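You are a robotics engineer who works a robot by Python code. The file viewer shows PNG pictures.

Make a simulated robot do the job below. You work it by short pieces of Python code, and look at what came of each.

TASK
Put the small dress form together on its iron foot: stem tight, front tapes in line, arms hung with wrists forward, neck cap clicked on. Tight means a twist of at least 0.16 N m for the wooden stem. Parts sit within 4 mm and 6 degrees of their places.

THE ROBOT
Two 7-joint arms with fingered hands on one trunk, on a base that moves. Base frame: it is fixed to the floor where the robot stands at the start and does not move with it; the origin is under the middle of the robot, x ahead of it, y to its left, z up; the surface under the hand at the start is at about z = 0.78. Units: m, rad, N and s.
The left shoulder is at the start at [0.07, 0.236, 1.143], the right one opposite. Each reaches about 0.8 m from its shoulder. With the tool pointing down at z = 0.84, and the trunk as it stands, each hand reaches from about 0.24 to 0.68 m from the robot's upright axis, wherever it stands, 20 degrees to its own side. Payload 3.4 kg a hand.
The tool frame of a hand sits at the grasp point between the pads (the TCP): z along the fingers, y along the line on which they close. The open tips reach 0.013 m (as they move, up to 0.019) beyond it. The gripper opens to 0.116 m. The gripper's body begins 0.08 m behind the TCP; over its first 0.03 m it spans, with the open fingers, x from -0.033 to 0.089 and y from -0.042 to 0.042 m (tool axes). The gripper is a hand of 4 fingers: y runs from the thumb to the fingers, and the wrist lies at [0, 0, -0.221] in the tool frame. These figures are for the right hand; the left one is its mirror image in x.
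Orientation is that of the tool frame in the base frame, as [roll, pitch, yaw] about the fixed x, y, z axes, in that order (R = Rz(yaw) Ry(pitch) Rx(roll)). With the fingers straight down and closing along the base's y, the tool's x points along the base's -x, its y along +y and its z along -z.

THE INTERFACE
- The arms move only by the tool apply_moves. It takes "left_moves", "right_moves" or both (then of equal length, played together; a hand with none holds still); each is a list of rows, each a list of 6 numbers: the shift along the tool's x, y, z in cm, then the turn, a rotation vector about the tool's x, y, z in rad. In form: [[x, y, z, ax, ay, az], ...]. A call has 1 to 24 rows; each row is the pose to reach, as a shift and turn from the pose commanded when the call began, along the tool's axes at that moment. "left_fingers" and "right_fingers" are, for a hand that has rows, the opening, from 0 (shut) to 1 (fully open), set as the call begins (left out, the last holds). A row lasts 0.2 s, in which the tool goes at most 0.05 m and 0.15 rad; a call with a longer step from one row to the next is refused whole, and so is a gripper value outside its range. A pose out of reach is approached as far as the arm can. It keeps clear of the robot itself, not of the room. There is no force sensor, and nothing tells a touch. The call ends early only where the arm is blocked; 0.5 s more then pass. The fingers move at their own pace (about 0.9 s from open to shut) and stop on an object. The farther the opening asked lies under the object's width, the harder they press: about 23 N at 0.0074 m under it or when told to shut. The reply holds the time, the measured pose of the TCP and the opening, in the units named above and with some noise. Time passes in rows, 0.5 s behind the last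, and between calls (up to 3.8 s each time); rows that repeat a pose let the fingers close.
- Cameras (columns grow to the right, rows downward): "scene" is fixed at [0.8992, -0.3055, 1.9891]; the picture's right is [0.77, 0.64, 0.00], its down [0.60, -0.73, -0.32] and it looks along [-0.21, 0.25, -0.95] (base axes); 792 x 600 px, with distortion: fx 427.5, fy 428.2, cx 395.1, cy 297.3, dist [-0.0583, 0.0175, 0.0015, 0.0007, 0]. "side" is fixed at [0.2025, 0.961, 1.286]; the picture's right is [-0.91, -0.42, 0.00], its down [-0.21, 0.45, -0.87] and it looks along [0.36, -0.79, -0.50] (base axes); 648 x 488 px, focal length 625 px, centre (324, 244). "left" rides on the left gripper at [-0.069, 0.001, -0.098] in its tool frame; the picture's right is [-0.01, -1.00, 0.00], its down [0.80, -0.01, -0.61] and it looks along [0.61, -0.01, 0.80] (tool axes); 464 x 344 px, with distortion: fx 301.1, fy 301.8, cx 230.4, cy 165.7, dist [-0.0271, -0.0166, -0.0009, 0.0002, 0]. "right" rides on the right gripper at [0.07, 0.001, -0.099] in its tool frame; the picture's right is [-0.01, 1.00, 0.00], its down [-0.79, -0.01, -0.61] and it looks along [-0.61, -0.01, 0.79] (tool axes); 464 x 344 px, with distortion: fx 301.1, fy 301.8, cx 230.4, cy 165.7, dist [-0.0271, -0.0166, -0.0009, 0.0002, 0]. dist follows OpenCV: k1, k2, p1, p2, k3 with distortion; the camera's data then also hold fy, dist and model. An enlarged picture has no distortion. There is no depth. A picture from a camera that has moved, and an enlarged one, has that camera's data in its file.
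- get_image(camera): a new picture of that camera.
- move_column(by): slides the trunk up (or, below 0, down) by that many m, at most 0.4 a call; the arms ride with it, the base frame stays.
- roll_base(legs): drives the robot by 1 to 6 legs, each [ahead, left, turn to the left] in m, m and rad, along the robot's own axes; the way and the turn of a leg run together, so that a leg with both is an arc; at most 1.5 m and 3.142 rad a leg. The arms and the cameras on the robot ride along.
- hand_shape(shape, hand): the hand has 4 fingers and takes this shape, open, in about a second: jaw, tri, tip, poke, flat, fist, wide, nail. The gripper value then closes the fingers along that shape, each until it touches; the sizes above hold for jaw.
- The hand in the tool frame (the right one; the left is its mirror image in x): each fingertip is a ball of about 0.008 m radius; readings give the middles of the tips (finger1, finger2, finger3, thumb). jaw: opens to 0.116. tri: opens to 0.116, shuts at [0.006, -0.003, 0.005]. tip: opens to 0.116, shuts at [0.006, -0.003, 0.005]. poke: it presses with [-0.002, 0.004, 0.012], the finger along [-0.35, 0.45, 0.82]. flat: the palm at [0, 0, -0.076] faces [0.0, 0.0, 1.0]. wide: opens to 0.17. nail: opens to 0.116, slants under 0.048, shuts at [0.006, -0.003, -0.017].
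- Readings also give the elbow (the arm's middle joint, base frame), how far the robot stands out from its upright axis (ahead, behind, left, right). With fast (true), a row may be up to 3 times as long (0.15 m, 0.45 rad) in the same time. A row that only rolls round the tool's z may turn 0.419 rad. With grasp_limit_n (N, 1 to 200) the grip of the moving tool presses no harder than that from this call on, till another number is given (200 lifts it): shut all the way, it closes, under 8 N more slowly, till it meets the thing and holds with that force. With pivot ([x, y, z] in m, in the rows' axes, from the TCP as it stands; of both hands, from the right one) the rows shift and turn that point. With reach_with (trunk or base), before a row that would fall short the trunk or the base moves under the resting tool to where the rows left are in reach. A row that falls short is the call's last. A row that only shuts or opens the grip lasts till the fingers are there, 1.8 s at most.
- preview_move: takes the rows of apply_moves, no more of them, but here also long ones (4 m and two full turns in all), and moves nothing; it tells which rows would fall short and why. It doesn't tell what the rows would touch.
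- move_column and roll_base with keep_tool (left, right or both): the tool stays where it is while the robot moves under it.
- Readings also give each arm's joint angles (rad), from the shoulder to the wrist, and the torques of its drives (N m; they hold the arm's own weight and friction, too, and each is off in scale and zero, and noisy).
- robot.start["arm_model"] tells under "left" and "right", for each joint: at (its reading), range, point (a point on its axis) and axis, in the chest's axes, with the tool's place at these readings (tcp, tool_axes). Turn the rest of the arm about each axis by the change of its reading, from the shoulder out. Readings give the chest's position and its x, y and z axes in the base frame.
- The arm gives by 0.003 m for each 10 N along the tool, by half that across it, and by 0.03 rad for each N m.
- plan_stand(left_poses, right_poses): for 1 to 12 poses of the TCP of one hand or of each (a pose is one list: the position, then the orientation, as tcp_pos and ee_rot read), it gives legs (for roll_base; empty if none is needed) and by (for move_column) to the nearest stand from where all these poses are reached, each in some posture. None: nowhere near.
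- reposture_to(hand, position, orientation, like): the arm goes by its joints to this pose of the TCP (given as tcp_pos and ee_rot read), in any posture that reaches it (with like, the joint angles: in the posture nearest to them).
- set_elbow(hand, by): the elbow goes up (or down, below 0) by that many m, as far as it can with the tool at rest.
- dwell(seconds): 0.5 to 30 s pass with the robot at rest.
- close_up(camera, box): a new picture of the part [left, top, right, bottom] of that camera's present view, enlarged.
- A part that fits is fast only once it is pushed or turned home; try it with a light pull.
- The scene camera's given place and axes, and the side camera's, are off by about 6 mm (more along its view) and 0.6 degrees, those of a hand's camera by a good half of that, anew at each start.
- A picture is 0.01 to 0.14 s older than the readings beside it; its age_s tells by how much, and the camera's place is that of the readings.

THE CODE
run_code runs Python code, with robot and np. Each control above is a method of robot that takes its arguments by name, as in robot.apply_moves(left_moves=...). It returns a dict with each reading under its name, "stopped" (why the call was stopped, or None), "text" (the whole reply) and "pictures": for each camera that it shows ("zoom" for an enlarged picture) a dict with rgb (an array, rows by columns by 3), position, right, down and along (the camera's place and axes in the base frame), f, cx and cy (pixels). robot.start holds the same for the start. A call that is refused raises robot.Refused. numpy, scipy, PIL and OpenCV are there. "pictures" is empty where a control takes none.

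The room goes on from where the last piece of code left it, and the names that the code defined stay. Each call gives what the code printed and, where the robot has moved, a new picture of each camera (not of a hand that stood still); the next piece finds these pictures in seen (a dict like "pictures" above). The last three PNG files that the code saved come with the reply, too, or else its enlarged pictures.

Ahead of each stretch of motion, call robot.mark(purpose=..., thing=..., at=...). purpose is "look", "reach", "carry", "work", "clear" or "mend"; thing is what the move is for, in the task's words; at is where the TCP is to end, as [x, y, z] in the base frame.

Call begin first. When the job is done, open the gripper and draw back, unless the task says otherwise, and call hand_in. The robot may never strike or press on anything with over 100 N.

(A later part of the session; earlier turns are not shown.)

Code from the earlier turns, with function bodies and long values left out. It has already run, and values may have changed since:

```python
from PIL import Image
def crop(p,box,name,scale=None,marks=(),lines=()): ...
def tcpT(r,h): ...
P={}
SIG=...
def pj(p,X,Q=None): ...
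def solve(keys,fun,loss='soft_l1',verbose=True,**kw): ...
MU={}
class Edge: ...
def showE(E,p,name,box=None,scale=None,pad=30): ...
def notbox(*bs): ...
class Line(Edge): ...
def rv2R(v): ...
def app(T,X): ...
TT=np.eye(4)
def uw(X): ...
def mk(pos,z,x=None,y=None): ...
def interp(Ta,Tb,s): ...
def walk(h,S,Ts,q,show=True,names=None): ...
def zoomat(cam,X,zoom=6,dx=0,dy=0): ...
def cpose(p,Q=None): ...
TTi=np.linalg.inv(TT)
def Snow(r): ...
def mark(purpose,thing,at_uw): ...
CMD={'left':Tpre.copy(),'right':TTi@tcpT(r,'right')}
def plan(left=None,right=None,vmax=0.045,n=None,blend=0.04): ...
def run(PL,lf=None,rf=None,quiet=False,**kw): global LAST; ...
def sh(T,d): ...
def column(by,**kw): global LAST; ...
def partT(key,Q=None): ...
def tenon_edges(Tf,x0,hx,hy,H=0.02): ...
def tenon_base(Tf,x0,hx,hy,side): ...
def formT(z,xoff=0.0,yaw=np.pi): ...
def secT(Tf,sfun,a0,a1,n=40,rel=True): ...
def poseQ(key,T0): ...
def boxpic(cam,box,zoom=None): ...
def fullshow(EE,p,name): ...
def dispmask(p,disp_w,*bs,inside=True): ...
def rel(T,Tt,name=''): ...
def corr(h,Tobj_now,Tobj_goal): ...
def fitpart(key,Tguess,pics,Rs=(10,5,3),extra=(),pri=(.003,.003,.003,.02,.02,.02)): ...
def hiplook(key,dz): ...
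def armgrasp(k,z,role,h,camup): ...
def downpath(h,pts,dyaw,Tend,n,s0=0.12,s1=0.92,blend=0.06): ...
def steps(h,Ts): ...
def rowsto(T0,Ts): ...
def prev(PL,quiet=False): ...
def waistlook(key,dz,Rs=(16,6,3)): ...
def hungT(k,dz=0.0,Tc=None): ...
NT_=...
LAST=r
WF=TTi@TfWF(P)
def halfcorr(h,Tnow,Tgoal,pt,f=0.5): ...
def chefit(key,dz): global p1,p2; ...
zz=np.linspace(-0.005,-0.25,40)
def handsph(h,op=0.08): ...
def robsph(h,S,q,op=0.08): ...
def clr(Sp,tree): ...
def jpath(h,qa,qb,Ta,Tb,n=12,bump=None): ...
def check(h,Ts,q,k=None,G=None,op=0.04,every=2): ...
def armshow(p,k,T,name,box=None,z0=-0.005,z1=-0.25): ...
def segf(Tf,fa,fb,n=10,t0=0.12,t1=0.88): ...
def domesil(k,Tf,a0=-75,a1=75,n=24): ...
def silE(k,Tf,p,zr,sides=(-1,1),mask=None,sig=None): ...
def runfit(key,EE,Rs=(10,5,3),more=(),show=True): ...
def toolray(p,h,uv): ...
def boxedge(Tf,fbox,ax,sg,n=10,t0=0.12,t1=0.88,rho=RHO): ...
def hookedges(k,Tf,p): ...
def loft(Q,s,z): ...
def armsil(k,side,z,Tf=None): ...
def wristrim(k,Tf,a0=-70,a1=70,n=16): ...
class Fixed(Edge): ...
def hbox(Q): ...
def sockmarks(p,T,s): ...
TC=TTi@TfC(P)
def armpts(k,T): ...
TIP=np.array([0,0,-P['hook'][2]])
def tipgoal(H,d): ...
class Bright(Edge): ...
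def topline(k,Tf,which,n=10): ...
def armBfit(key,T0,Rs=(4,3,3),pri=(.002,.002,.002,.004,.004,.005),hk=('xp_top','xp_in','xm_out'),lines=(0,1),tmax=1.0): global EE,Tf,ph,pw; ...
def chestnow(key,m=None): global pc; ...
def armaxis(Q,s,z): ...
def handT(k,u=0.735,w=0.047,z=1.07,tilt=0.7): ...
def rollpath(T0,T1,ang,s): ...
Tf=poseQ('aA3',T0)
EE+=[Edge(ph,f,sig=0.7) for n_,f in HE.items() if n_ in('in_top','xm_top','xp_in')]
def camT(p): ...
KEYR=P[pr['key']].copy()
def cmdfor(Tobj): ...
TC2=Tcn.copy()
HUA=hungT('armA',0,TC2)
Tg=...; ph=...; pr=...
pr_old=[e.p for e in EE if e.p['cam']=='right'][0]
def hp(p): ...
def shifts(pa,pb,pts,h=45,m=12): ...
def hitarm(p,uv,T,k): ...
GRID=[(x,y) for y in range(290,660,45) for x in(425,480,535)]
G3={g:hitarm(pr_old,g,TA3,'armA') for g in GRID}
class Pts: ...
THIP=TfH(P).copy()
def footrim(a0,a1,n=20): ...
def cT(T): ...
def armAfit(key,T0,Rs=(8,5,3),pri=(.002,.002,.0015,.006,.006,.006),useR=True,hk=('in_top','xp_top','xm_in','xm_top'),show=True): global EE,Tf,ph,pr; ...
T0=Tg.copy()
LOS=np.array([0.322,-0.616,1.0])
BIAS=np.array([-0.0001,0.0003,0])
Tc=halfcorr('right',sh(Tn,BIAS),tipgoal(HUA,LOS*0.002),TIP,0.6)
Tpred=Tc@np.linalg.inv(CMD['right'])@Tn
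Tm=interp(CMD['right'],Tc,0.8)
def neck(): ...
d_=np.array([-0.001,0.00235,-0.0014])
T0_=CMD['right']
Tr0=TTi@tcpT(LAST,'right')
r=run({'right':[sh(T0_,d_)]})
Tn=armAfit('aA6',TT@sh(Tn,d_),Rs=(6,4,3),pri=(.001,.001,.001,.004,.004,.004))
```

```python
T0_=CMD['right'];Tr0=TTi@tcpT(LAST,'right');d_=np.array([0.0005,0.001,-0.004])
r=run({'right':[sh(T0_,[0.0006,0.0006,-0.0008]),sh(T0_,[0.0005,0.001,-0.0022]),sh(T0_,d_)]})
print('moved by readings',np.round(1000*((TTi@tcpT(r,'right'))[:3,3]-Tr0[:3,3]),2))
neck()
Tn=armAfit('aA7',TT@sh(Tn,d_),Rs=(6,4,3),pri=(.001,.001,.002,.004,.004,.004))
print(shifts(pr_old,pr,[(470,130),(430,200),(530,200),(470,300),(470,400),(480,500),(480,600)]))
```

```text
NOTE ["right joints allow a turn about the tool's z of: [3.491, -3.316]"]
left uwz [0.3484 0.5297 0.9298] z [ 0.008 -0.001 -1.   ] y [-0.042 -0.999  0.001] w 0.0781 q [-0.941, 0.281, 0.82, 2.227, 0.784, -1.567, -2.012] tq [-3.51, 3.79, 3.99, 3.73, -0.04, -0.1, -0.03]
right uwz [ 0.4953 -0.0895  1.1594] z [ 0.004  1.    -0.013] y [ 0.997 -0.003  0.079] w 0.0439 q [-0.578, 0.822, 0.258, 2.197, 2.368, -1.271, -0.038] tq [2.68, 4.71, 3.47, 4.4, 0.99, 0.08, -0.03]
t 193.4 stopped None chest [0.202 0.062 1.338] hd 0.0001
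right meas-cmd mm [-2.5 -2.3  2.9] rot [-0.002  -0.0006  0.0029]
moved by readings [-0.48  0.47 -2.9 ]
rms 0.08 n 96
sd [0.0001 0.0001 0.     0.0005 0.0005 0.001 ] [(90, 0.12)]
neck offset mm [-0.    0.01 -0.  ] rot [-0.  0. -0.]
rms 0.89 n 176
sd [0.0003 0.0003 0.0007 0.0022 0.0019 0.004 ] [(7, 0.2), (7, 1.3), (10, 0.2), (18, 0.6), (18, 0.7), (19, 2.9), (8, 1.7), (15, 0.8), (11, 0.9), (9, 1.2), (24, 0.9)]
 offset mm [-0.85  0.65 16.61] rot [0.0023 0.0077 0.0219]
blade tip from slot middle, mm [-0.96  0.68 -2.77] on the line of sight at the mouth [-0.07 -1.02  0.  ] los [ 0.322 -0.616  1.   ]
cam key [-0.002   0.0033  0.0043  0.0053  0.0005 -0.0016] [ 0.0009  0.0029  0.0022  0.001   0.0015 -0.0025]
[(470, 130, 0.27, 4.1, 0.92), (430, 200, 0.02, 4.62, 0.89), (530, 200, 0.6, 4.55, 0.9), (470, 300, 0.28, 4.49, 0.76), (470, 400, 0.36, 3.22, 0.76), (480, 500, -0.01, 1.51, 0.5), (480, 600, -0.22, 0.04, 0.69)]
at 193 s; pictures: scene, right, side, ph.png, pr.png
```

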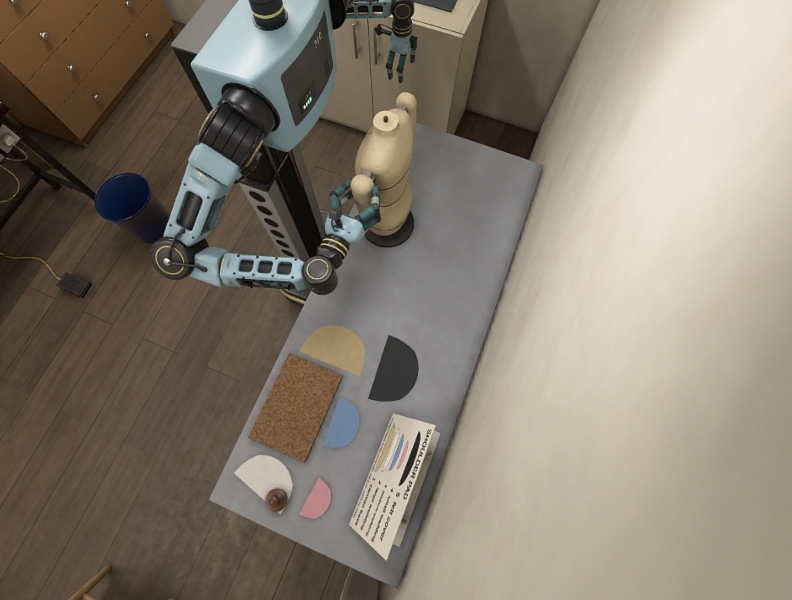

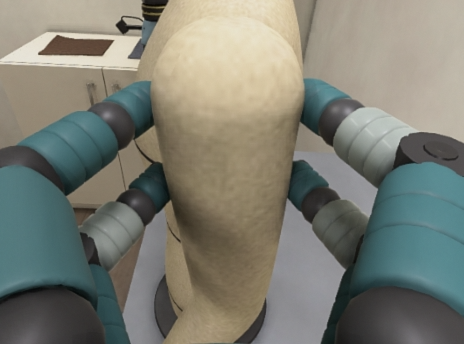

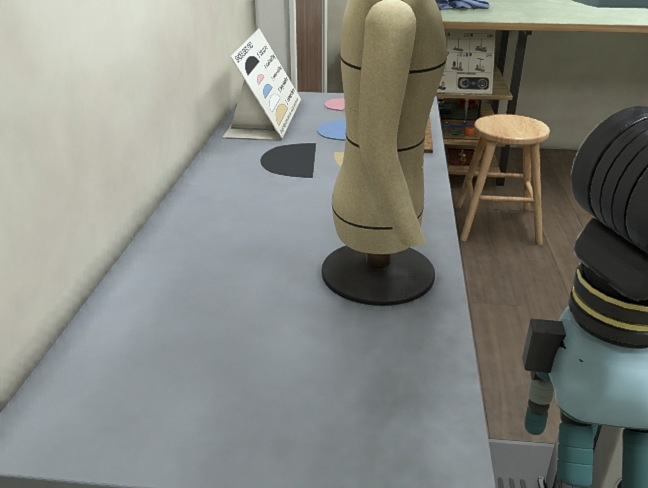

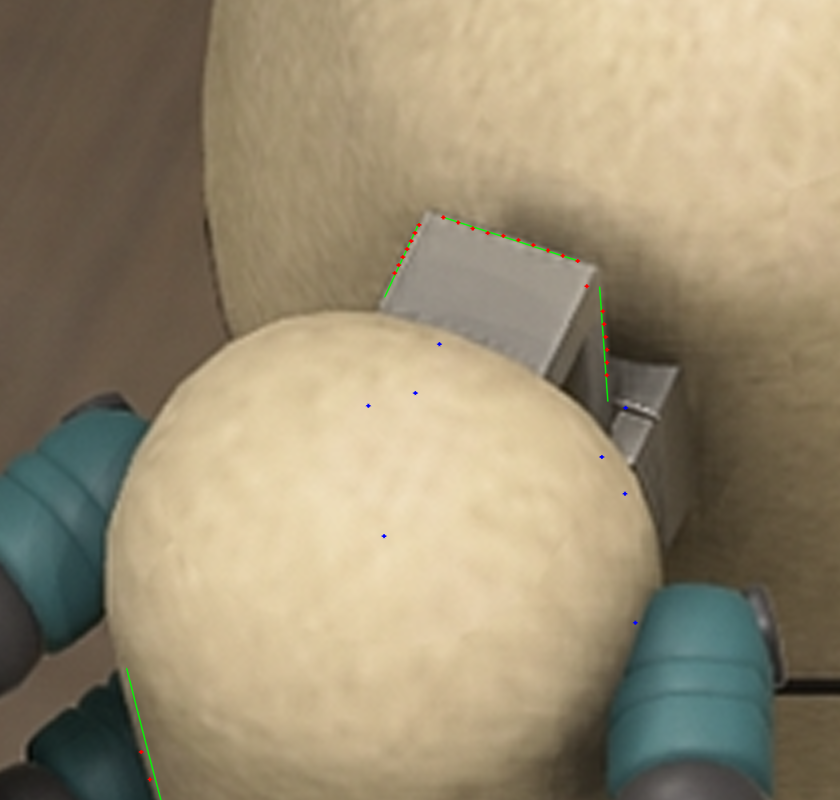

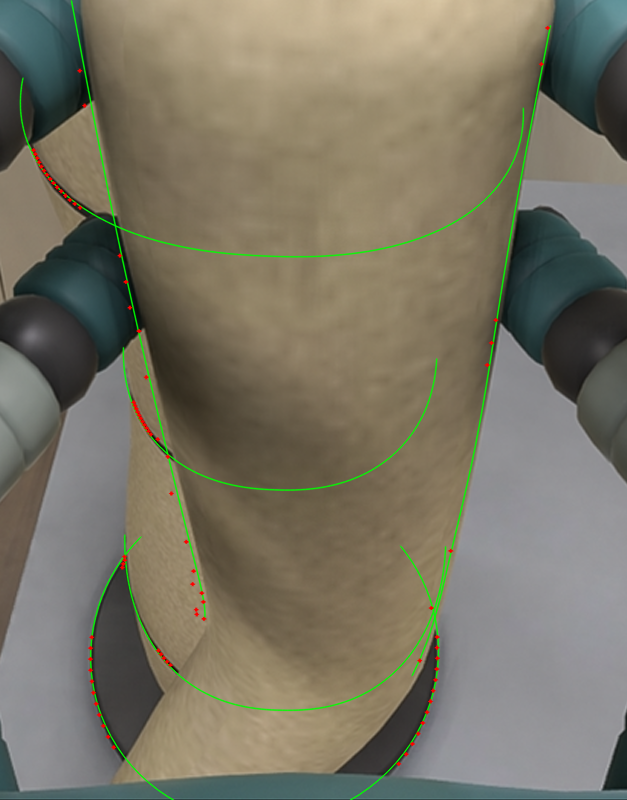

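```python
T6=TTi@(lambda q,T:T)(0,np.eye(4))
Tq=sh(HUA,[0.0,0.0,0.0172])
T0_=CMD['right'];Tr0=TTi@tcpT(LAST,'right');d_=np.array([0.0,0.0,-0.008])
r=run({'right':[sh(T0_,d_*0.4),sh(T0_,d_)]})
print('moved by readings',np.round(1000*((TTi@tcpT(r,'right'))[:3,3]-Tr0[:3,3]),2))
neck()
Tn=armAfit('aA8',TT@sh(Tq,d_),Rs=(6,4,3),pri=(.001,.0007,.002,.002,.002,.002),useR=False,hk=('in_top','xp_top'))
pr=boxpic('right',[0,0,464,344],2);print(shifts(pr_old,pr,[(470,130),(430,200),(530,200),(470,300),(470,400),(480,500),(480,600)]))
```

```text
NOTE ["right joints allow a turn about the tool's z of: [3.491, -3.316]"]
left uwz [0.3484 0.5297 0.9298] z [ 0.008 -0.001 -1.   ] y [-0.042 -0.999  0.001] w 0.0781 q [-0.941, 0.281, 0.82, 2.227, 0.784, -1.567, -2.012] tq [-3.3, 3.77, 4.17, 3.76, -0.02, -0.07, -0.04]
right uwz [ 0.4947 -0.0901  1.1496] z [ 0.006  1.    -0.013] y [ 0.997 -0.005  0.078] w 0.0439 q [-0.571, 0.813, 0.234, 2.178, 2.356, -1.276, -0.058] tq [2.71, 5.13, 3.43, 4.57, 1.05, -0.01, -0.02]
t 194.3 stopped None chest [0.202 0.062 1.338] hd 0.0001
right meas-cmd mm [-3.1 -2.8  1.1] rot [-0.0018  0.0004  0.0009]
moved by readings [-0.6  -0.54 -9.8 ]
rms 0.12 n 96
sd [0.0001 0.0001 0.     0.0005 0.0005 0.001 ] [(90, 0.17)]
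neck offset mm [ 0.03  0.77 -0.  ] rot [-0.  0. -0.]
rms 0.42 n 43
sd [0.0005 0.0005 0.001  0.002  0.0021 0.0019] [(7, 0.1), (10, 0.1), (20, 0.5)]
 offset mm [-0.12  0.34 10.27] rot [ 0.0017 -0.0019  0.0004]
blade tip from slot middle, mm [-0.06  0.36 -9.1 ] on the line of sight at the mouth [ 2.87 -5.24  0.  ] los [ 0.322 -0.616  1.   ]
[(470, 130, 0.23, 4.08, 0.93), (430, 200, -0.05, 4.68, 0.89), (530, 200, 0.59, 4.62, 0.9), (470, 300, 0.35, 4.61, 0.76), (470, 400, 0.29, 3.37, 0.75), (480, 500, -0.18, 1.58, 0.51), (480, 600, -0.13, 0.05, 0.69)]
at 194 s; pictures: scene, right, side, ph.png
```

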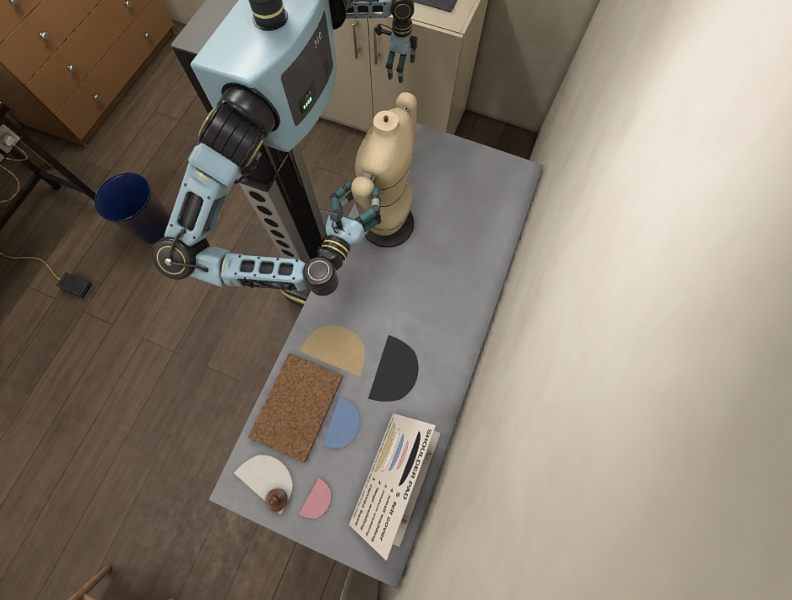

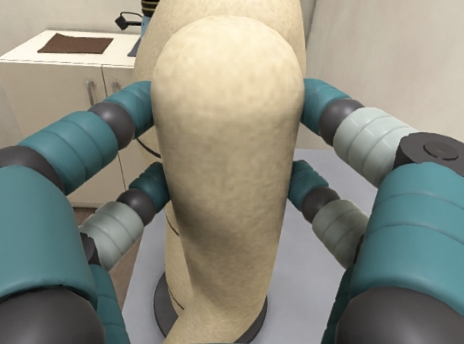

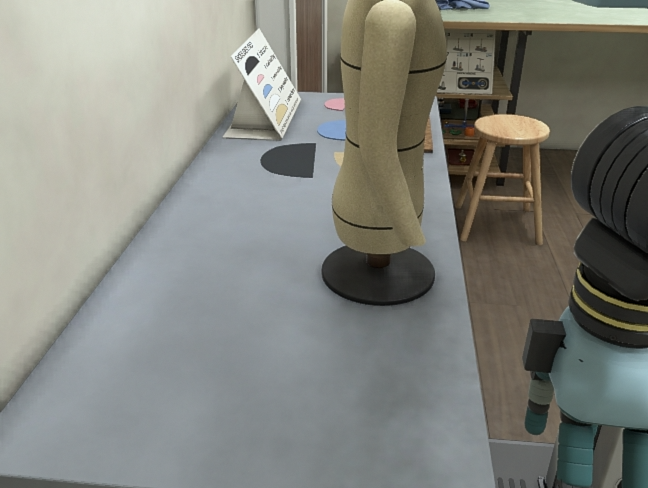

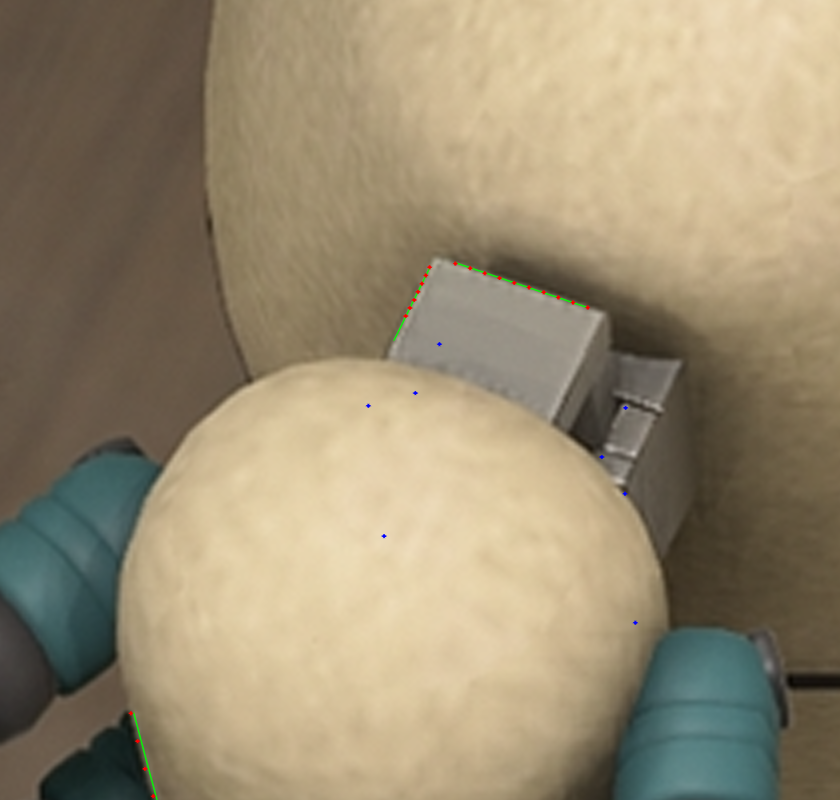

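```python
T0_=CMD['right'];Tr0=TTi@tcpT(LAST,'right');d_=np.array([0.0002,-0.001,-0.0092])
r=run({'right':[sh(T0_,[0.0002,-0.0008,-0.005]),sh(T0_,d_)]})
print('moved by readings',np.round(1000*((TTi@tcpT(r,'right'))[:3,3]-Tr0[:3,3]),2))
neck()
Tn=armAfit('aA9',TT@sh(HUA,[0,0,0.0003]),Rs=(6,4,3),pri=(.001,.0003,.002,.002,.002,.002),useR=False,hk=('in_top','xp_top'))
pr=boxpic('right',[0,0,464,344],2);print(shifts(pr_old,pr,[(470,130),(430,200),(530,200),(470,300),(470,400),(480,500),(480,600)]))
```

```text
NOTE ["right joints allow a turn about the tool's z of: [3.491, -3.316]"]
left uwz [0.3484 0.5297 0.9299] z [ 0.008 -0.001 -1.   ] y [-0.042 -0.999  0.001] w 0.0781 q [-0.941, 0.281, 0.82, 2.227, 0.784, -1.567, -2.012] tq [-3.42, 3.88, 4.02, 3.8, -0.04, -0.08, -0.05]
right uwz [ 0.4955 -0.0892  1.1421] z [ 0.004  1.    -0.012] y [ 0.997 -0.003  0.078] w 0.0439 q [-0.564, 0.806, 0.215, 2.155, 2.349, -1.285, -0.079] tq [2.6, 4.89, 3.48, 4.49, 0.98, 0.08, -0.01]
t 195.2 stopped None chest [0.202 0.062 1.338] hd 0.0001
right meas-cmd mm [-2.6 -0.9  2.8] rot [-0.0011  0.0002  0.0029]
moved by readings [ 0.72  0.92 -7.5 ]
rms 0.08 n 96
sd [0.0001 0.0001 0.     0.0005 0.0005 0.001 ] [(90, 0.12)]
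neck offset mm [ 0.24 -0.01 -0.  ] rot [-0.  0.  0.]
rms 0.61 n 44
sd [0.0003 0.0003 0.0006 0.0021 0.0022 0.0019] [(7, 0.6), (10, 0.1), (21, 0.6)]
 offset mm [ 0.2  -0.01  0.54] rot [ 0.002  -0.0022  0.0002]
blade tip from slot middle, mm [  0.27   0.02 -18.84] on the line of sight at the mouth [  6.33 -11.58   0.  ] los [ 0.322 -0.616  1.   ]
[(470, 130, 0.11, 4.27, 0.93), (430, 200, -0.31, 5.03, 0.9), (530, 200, 0.61, 4.87, 0.91), (470, 300, 0.09, 5.03, 0.77), (470, 400, -0.11, 3.53, 0.74), (480, 500, -0.19, 1.75, 0.52), (480, 600, -0.2, 0.09, 0.69)]
at 195 s; pictures: scene, right, side, ph.png
```

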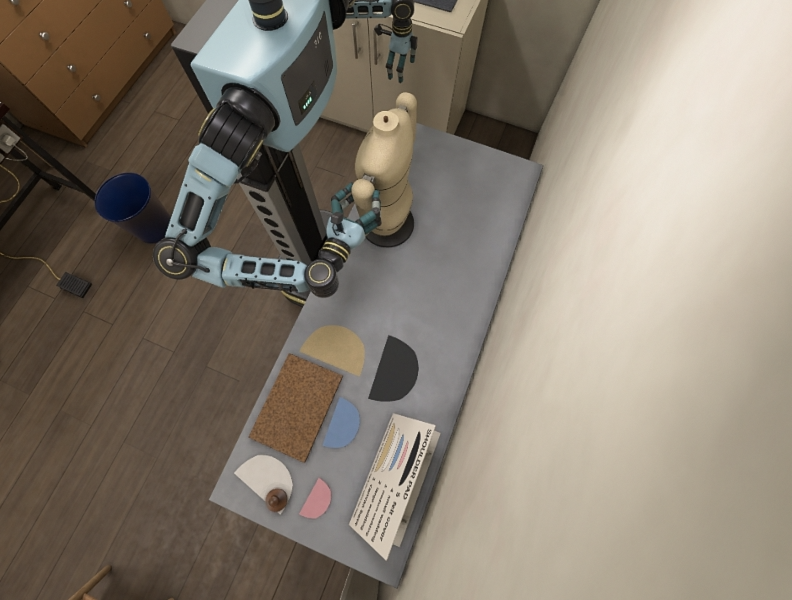

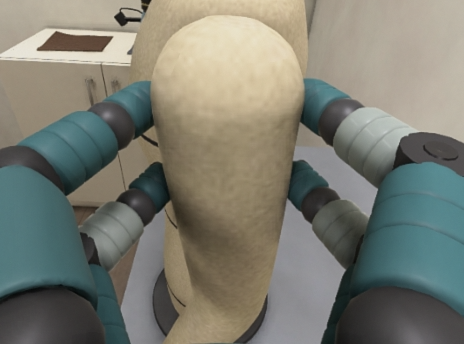

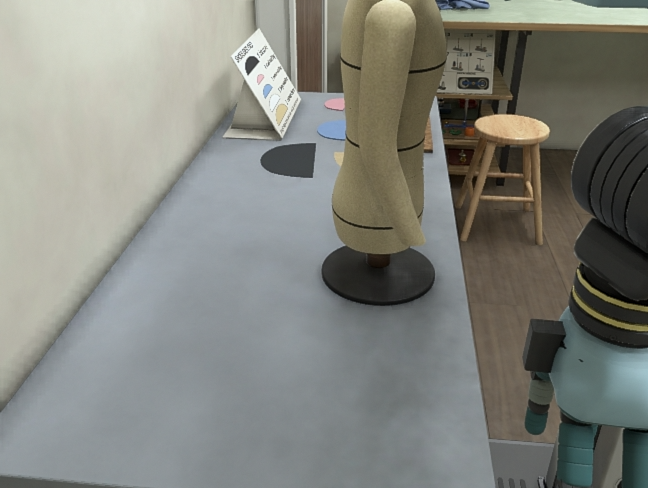

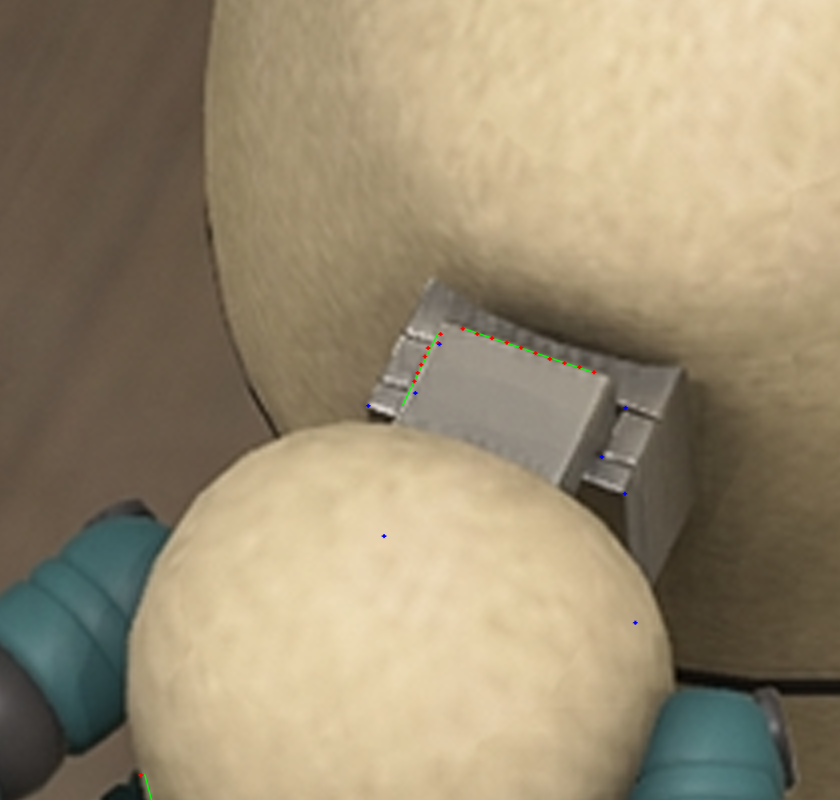

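```python
pcap=boxpic('scene',[226,445,330,535]);print(pcap['f'],pcap['rgb'].shape)
Image.fromarray(pcap['rgb']).save('pcap.png')
uvc=pj(pcap,app(TT,[[0.535,-0.806,0.79]]))[0];print(uvc)
crop(pcap,[uvc[0]-110,uvc[1]-110,uvc[0]+110,uvc[1]+110],'pcap2');
```

```text
2726.9 (600, 792, 3)
[398.1313 362.8023]
at 195 s; pictures: pcap.png, pcap2.png
```

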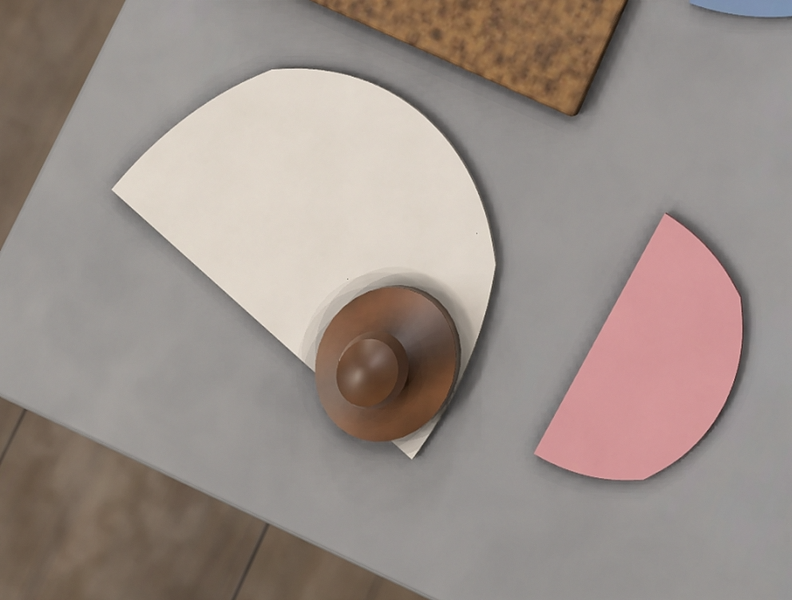

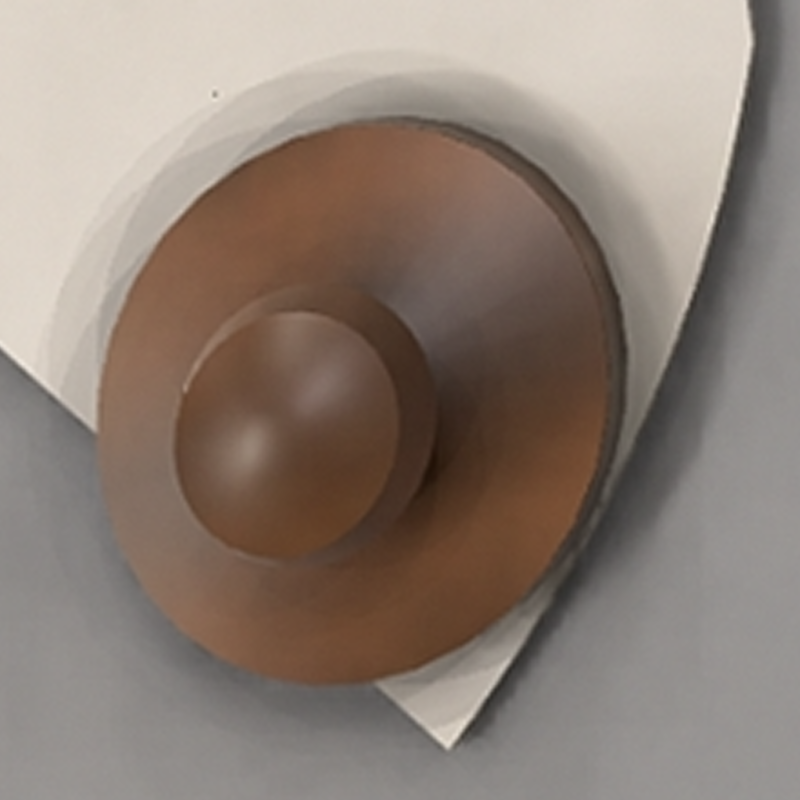

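```python
Wo=sh(CMD['right'],[0,-0.065,0])
PA=plan(right=[Wo],vmax=0.025);PA['right']=[CMD['right'].copy()]+PA['right']
mark("clear","arm (the form's left arm), hung",Wo[:3,3])
r=run(PA,rf=0.68)
neck()
ps=boxpic('scene',[320,85,440,270],5);armshow(ps,'armA',TT@hungT('armA',0,TC),'ps');pr=boxpic('right',[0,0,464,344],2);armshow(pr,'armA',TT@hungT('armA',0,TC),'pr');
```

```text
NOTE ["right joints allow a turn about the tool's z of: [3.491, -3.142]"]
left uwz [0.3484 0.5295 0.9299] z [ 0.008 -0.001 -1.   ] y [-0.042 -0.999  0.001] w 0.0781 q [-0.941, 0.281, 0.82, 2.227, 0.784, -1.567, -2.012] tq [-3.45, 3.72, 4.1, 3.81, -0.04, -0.08, 0.01]
right uwz [ 0.4946 -0.1547  1.14  ] z [ 0.005  1.    -0.013] y [ 0.997 -0.004  0.075] w 0.0783 q [-0.616, 0.813, 0.375, 2.014, 2.433, -1.478, -0.122] tq [2.47, 6.47, 4.21, 3.99, 1.01, -0.07, 0.04]
t 197.7 stopped None chest [0.202 0.062 1.338] hd 0.0001
right meas-cmd mm [-3.4 -1.5  0.7] rot [-0.0014  0.0033  0.0019]
rms 0.07 n 96
sd [0.0001 0.0001 0.     0.0005 0.0005 0.001 ] [(90, 0.1)]
neck offset mm [-0.06 -0.56 -0.  ] rot [-0.  0.  0.]
at 198 s; pictures: scene, right, side, ps.png, pr.png
```

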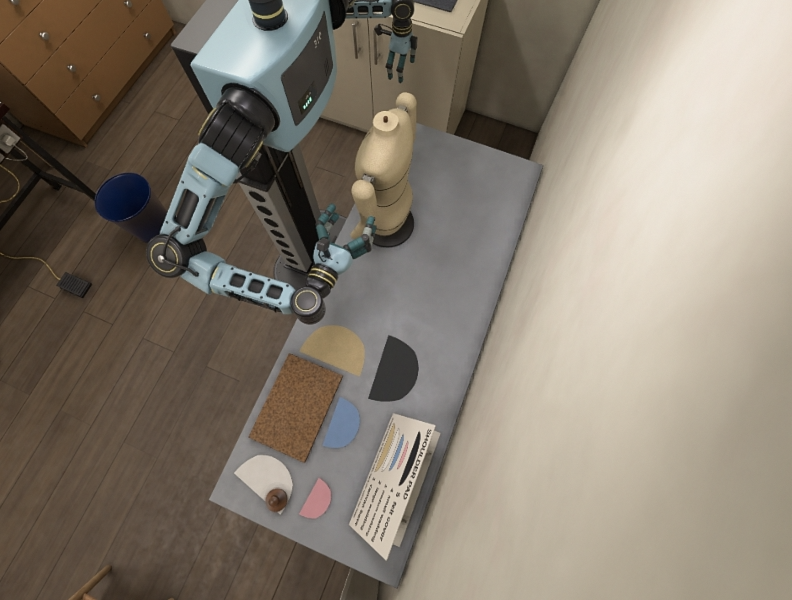

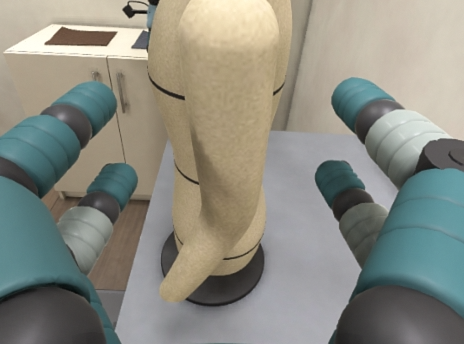

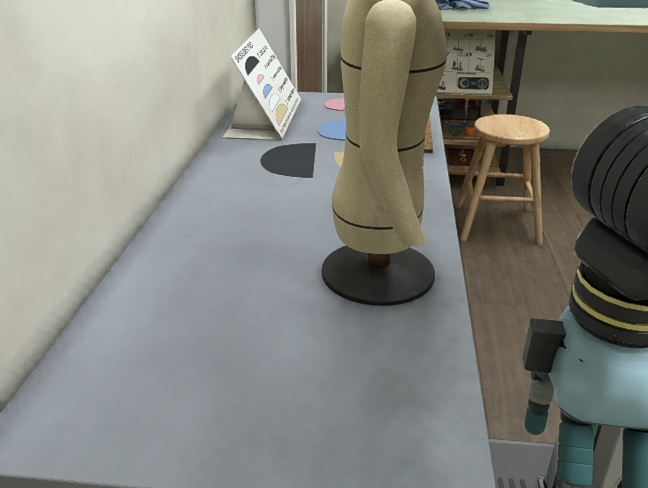

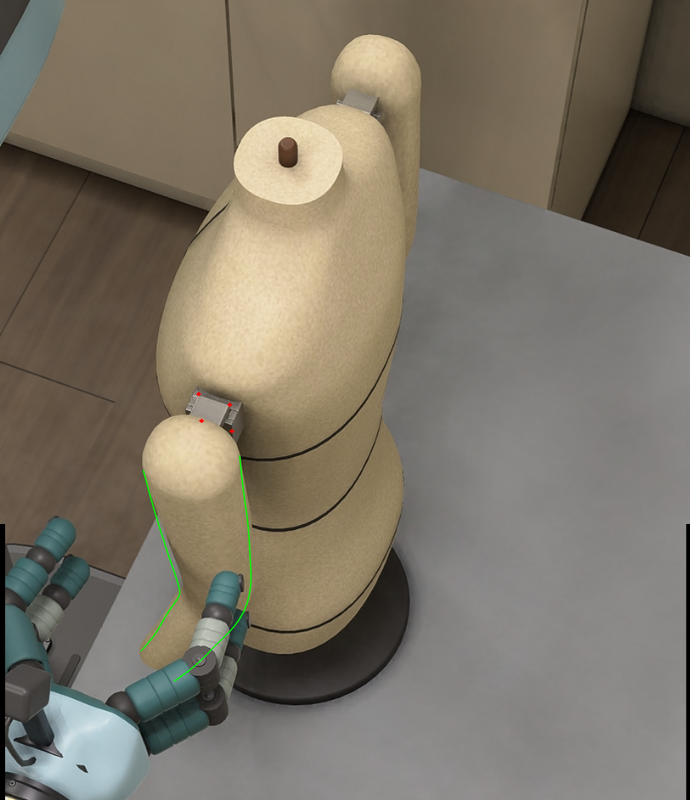

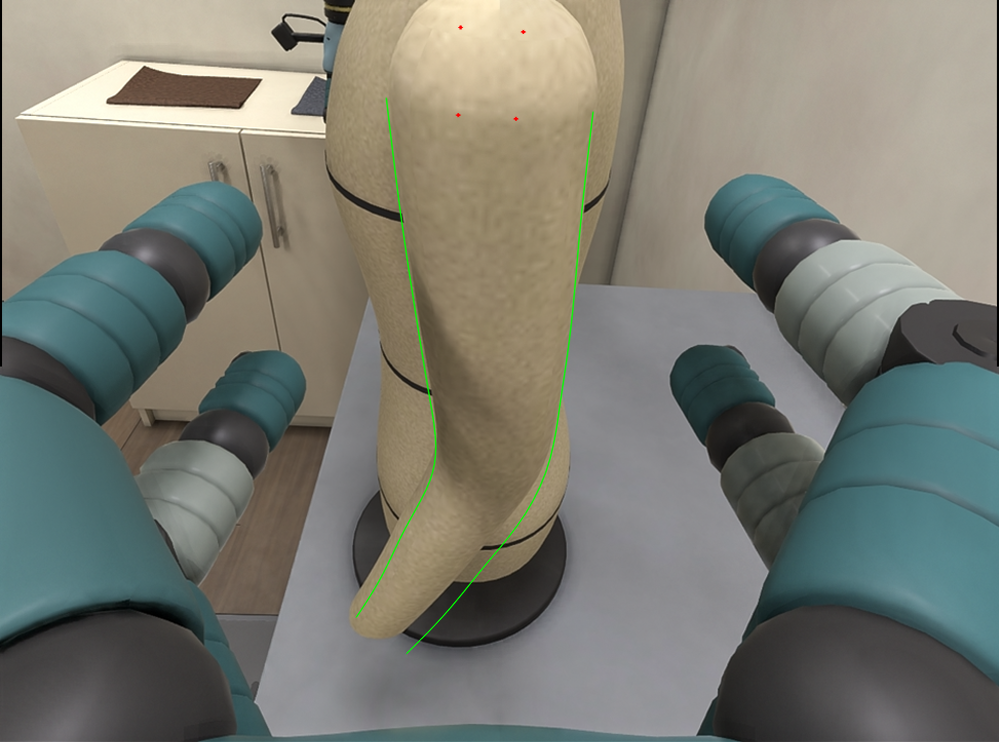

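```python
HUA0=hungT('armA',0,TC);T0=HUA0.copy();T0[:3,:3]=rv2R([0.035,0,0])@T0[:3,:3]
Tf=poseQ('aAF',TT@T0);SIG['aAF']=[.001,.001,.001,.03,.03,.03];SIG[pr['key']]=[.003]*3+[.004]*3;P[pr['key']]=KEYR.copy();MU[pr['key']]=KEYR.copy()
ph=zoomat('scene',app(TT@HUA0,[[0,0.01,-0.05]]),6)
EE=silE('armA',Tf,pr,[(-0.004,-0.25)])+[Edge(pr,wristrim('armA',Tf),sig=2.5)]+silE('armA',Tf,ps,[(-0.004,-0.25)],mask=dispmask(ps,690,(150,570,260,720),inside=False))
EE+=[Edge(ph,f,sig=0.8) for n_,f in hookedges('armA',Tf,ph).items() if n_ in('in_top','xp_top')]
EE+=[Line(pr,secT(cT(T_),P[n_],-68,68,60),sig=2.0,hw=4) for T_,n_ in((TT@TC,'cheR'),(TT@WF,'waiR'),(THIP,'hipR'))]+[Edge(pr,footrim(-100,100,50),sig=3.0,mask=notbox((340,560,470,650)))]
runfit('aAF',EE,Rs=(10,6,4,3));d,a_=rel(Tf(P),HUA0);print('deg',np.degrees(np.linalg.norm(a_)))
fullshow(EE,pr,'pr')
S=Snow(LAST);qr=np.array(LAST['right_joint angles']);print(np.round(S[:3,3],3))
def downcam(pos,bearing): return mk(pos,[0,0,-1],x=[np.cos(np.radians(bearing)),np.sin(np.radians(bearing)),0])
for dw in(-0.22,-0.26,-0.30):
    print('roll',dw);S2=sh(S,[0,dw,0])
    walk('right',S2,[downcam([0.535,-0.806,0.92],135),downcam([0.535,-0.806,0.805],135)],qr)
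    for back in(0.15,0.2,0.26):
        if back<=-dw:
            q_=walk('right',S2,[downcam([0.535,-0.806,0.805],135),downcam([0.52,-0.2-back,1.2],190)],qr,show=False)[-1]
            print('  back',back,np.round(q_,2),end=' ');walk('right',sh(S2,[0,back,0]),[downcam([0.4955,0.047,1.275],225)],q_)
```

```text
rms 0.64 n 296
sd [0.0004 0.0004 0.0008 0.002  0.0017 0.0066] [(55, 1.0), (58, 1.3), (15, 1.6), (25, 0.9), (25, 1.3), (10, 0.8), (10, 1.0), (26, 0.4), (17, 0.1), (18, 1.0), (25, 1.5)]
 offset mm [-2.2  -1.94  2.8 ] rot [0.0692 0.0033 0.0862]
deg 6.336456449857115
[0.204 0.063 1.337]
roll -0.22
0 [-0.07  1.29 -0.2   1.07  1.44 -1.2  -1.24] err 0.0000 0.000 worst 0.000 elbow [ 0.29 -0.66  1.25]
1 [ 0.47  0.87 -0.4   0.33  1.18 -1.06 -1.62] err 0.0001 0.000 worst 0.000 elbow [ 0.38 -0.6   1.19]
  back 0.15 [-0.4   2.23  0.7   2.39  2.13 -1.27 -0.65] 0 [-0.93  2.55  1.54  1.92  2.2  -1.47 -0.69] err 0.1154 0.382 worst 0.211 elbow [ 0.47 -0.37  1.48]
  back 0.2 [-0.09  2.22  0.32  2.41  2.17 -1.24 -0.87] 0 [-0.92  2.55  1.54  2.01  2.21 -1.5  -0.73] err 0.0644 0.237 worst 0.124 elbow [ 0.47 -0.32  1.48]
roll -0.26
0 [-0.34  1.34 -0.02  1.29  1.45 -1.16 -1.07] err 0.0000 0.000 worst 0.000 elbow [ 0.28 -0.7   1.27]
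1 [ 0.13  0.98 -0.33  0.83  1.21 -1.07 -1.29] err 0.0000 0.000 worst 0.000 elbow [ 0.32 -0.66  1.18]
  back 0.15 [-0.74  2.25  1.07  2.35  2.05 -1.37 -0.46] 0 [-0.93  2.55  1.55  1.86  2.2  -1.45 -0.66] err 0.1573 0.486 worst 0.279 elbow [ 0.47 -0.41  1.48]
  back 0.2 [-0.57  2.08  0.87  2.4   2.03 -1.42 -0.61] 0 [-0.93  2.55  1.54  1.94  2.21 -1.48 -0.7 ] err 0.1051 0.354 worst 0.194 elbow [ 0.47 -0.36  1.48]
  back 0.26 [-0.54  1.79  0.84  2.4   1.91 -1.62 -0.76] 0 [-0.91  2.55  1.53  2.05  2.21 -1.51 -0.76] err 0.0446 0.173 worst 0.088 elbow [ 0.46 -0.3   1.49]
roll -0.3
0 [-0.52  1.31  0.14  1.47  1.36 -1.17 -0.92] err 0.0000 0.000 worst 0.000 elbow [ 0.26 -0.74  1.26]
1 [-0.02  1.02 -0.3   1.08  1.18 -1.06 -1.09] err 0.0000 0.000 worst 0.000 elbow [ 0.3  -0.7   1.19]
  back 0.15 [-0.85  2.4   1.19  2.3   2.06 -1.35 -0.35] 0 [-0.93  2.55  1.55  1.8   2.2  -1.43 -0.63] err 0.1996 0.581 worst 0.345 elbow [ 0.47 -0.45  1.48]
  back 0.2 [-0.67  2.23  1.    2.37  2.07 -1.35 -0.5 ] 0 [-0.93  2.55  1.55  1.87  2.2  -1.45 -0.67] err 0.1468 0.460 worst 0.262 elbow [ 0.47 -0.4   1.48]
  back 0.26 [-0.54  1.99  0.84  2.41  1.99 -1.48 -0.66] 0 [-0.93  2.55  1.54  1.97  2.21 -1.49 -0.72] err 0.0846 0.297 worst 0.159 elbow [ 0.47 -0.34  1.48]
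at 198 s; pictures: pr.png
```

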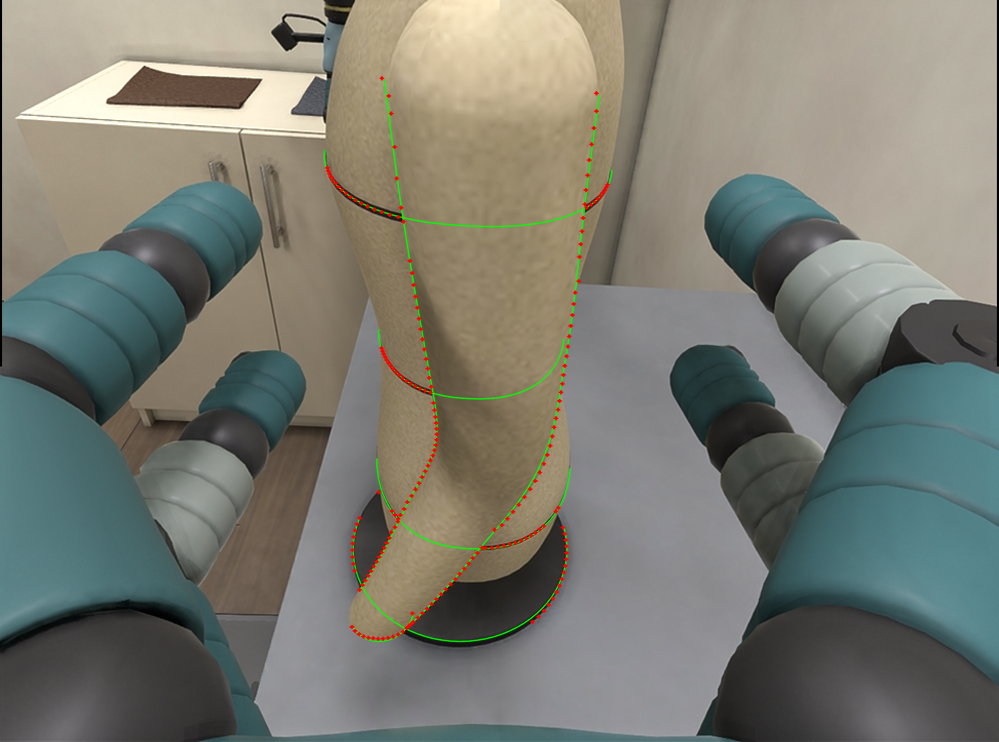

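```python
Tf=poseQ('aAF',TT@T0);SIG['aAF']=[.001,.001,.001,.03,.03,.03];P[pr['key']]=KEYR.copy()
s_=pr['rgb'].shape[1]/999
ER=[Line(pr,secT(cT(T_),P[n_],-66,66,80),sig=2.0,hw=4,mask=m_) for T_,n_,m_ in((TT@TC,'cheR',dispmask(pr,999,(398,0,590,400),inside=False)),(TT@WF,'waiR',dispmask(pr,999,(428,0,600,500),inside=False)),(THIP,'hipR',dispmask(pr,999,(395,0,487,600),inside=False)))]
ER+=[Edge(pr,footrim(-125,-60,20),sig=3.0,mask=dispmask(pr,999,(340,585,470,650),inside=False)),Edge(pr,footrim(60,125,20),sig=3.0,mask=dispmask(pr,999,(340,585,470,650),inside=False))]
runfit(pr['key'],[],Rs=()) if False else None
for R in(10,6,4):
    for e in ER:e.meas(R)
    solve([pr['key']],lambda Q:[e.res(Q) for e in ER],verbose=R==4)
print(P[pr['key']])
crop(pr,[300,0,680,680],'pr',lines=[pj(pr,e.fn(P,pr)) for e in ER]+[pj(pr,armsil('armA',s_,zz,Tf)(P,pr)) for s_ in(-1,1)])
uvh=pj(ph,app(TT@HUA0,[[0,0,0.0]]))[0]
crop(ph,[uvh[0]-70,uvh[1]-60,uvh[0]+60,uvh[1]+70],'ph',marks=[(sockmarks(ph,TT@TC,1),(0,0,255))],lines=[pj(ph,f(P,ph)) for n_,f in hookedges('armA',Tf,ph).items() if n_ in('in_top','xp_top')])
crop(ph,[uvh[0]-220,uvh[1]-60,uvh[0]+100,uvh[1]+380],'ph2',lines=[pj(ph,armsil('armA',s_,zz,Tf)(P,ph)) for s_ in(-1,1)]);
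```

```text
rms 0.22 n 122
[-0.0002  0.0022  0.002   0.0002  0.0003 -0.0006]
at 198 s; pictures: pr.png, ph.png, ph2.png
```

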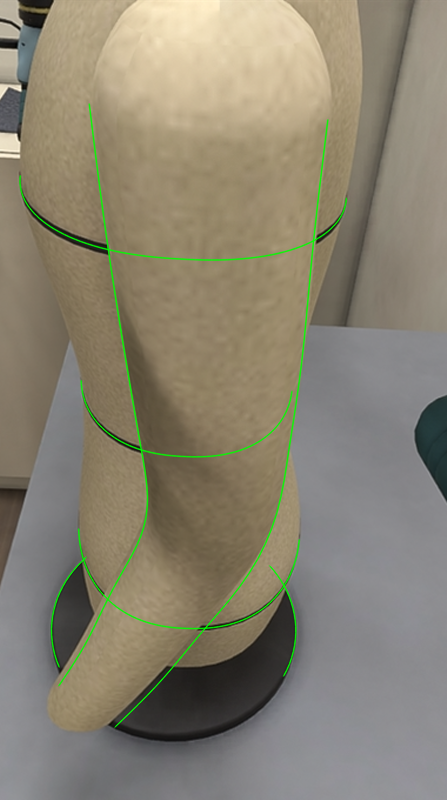

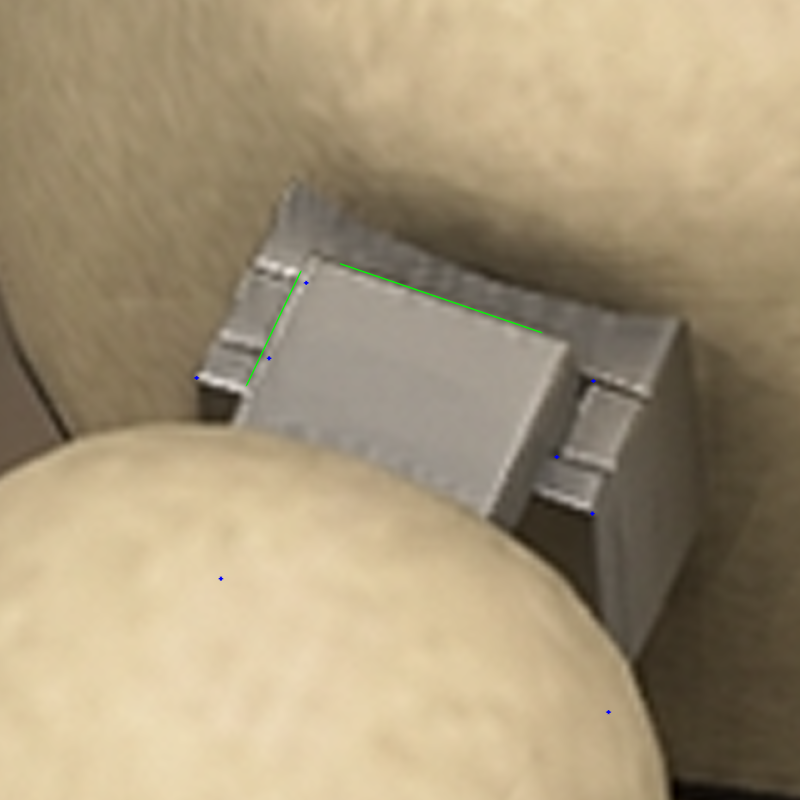

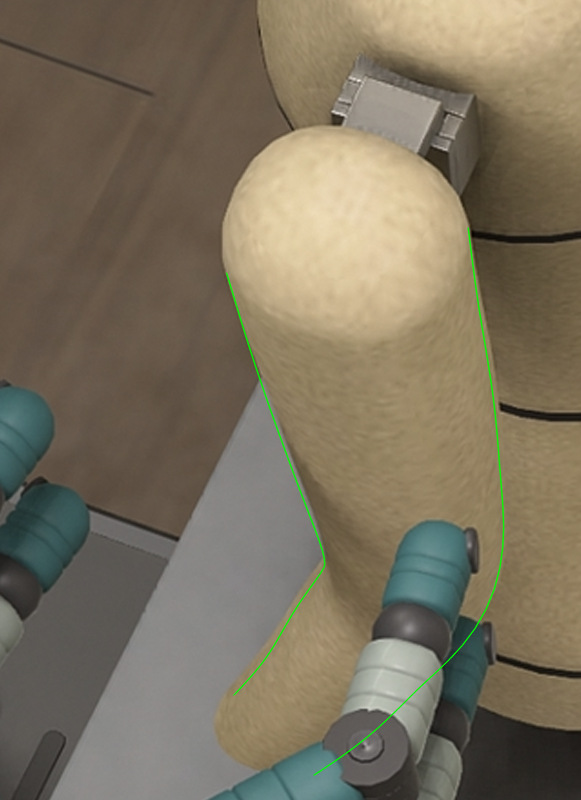

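```python
T1=HUA0.copy();T1[:3,:3]=rv2R([0.045,0.01,0])@T1[:3,:3]
Tf=poseQ('aAF',TT@T1);SIG['aAF']=[.0005,.0005,.0005,.03,.03,.03]
EE=ER+silE('armA',Tf,pr,[(-0.06,-0.25)])+[Edge(pr,wristrim('armA',Tf),sig=2.5)]
k_=800/440
EE+=silE('armA',Tf,ph,[(-0.004,-0.25)],sig=1.0,mask=notbox((uvh[0]-220+300/k_,uvh[1]-60+500/k_,uvh[0]+100,uvh[1]+400)))
EE+=[Edge(ph,f,sig=0.8) for n_,f in hookedges('armA',Tf,ph).items() if n_ in('in_top','xp_top')]
runfit('aAF',EE,Rs=(6,4,3));d,a_=rel(Tf(P),HUA0);print('arm A deg',np.degrees(np.linalg.norm(a_)))
showE(EE,pr,'pr',box=[300,0,680,680]);showE(EE,ph,'ph2',box=[uvh[0]-220,uvh[1]-60,uvh[0]+100,uvh[1]+380])
# arm B from the side and scene cameras
HUB0=hungT('armB',0,TC);T1=HUB0.copy();T1[:3,:3]=rv2R([-0.045,0.005,0])@T1[:3,:3]
pw=boxpic('side',[335,0,450,255],5);ph3=zoomat('scene',app(TT@HUB0,[[0,0,-0.02]]),6)
TfB=poseQ('aBF',TT@T1);SIG['aBF']=[.0005,.0005,.0005,.03,.03,.02]
sd_=[s_ for s_ in(-1,1) if pj(ph3,armsil('armB',s_,np.array([-0.08]),TfB)(P,ph3))[0,0]>pj(ph3,armsil('armB',-s_,np.array([-0.08]),TfB)(P,ph3))[0,0]]
EB=silE('armB',TfB,pw,[(-0.004,-0.25)],sig=2.0)+[Edge(pw,wristrim('armB',TfB),sig=1.2)]+silE('armB',TfB,ph3,[(-0.004,-0.12)],sides=sd_,sig=1.0)+[Edge(ph3,hookedges('armB',TfB,ph3)['xp_top'],sig=0.8)]
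for e in EB:e.k={'minc':1.2}
runfit('aBF',EB,Rs=(10,6,4,3));d,a_=rel(TfB(P),HUB0);print('arm B deg',np.degrees(np.linalg.norm(a_)));fullshow(EB,pw,'pw');
```

```text
rms 0.49 n 317
sd [0.0002 0.0002 0.0004 0.0016 0.0009 0.0052] [(33, 0.4), (22, 0.1), (22, 0.6), (20, 0.8), (18, 1.0), (46, 0.8), (46, 0.9), (15, 1.4), (39, 0.6), (24, 1.2), (10, 0.5), (10, 0.1)]
 offset mm [ 0.23 -0.4   0.4 ] rot [0.058  0.0089 0.0138]
arm A deg 3.4537951411439285
rms 0.78 n 178
sd [0.0002 0.0004 0.0003 0.0045 0.0013 0.0065] [(58, 1.7), (60, 1.2), (16, 1.5), (28, 0.3), (10, 0.2)]
 offset mm [0.43 1.39 1.24] rot [-0.0498  0.0055  0.0043]
arm B deg 2.8793212247711506
at 198 s; pictures: pr.png, ph2.png, pw.png
```

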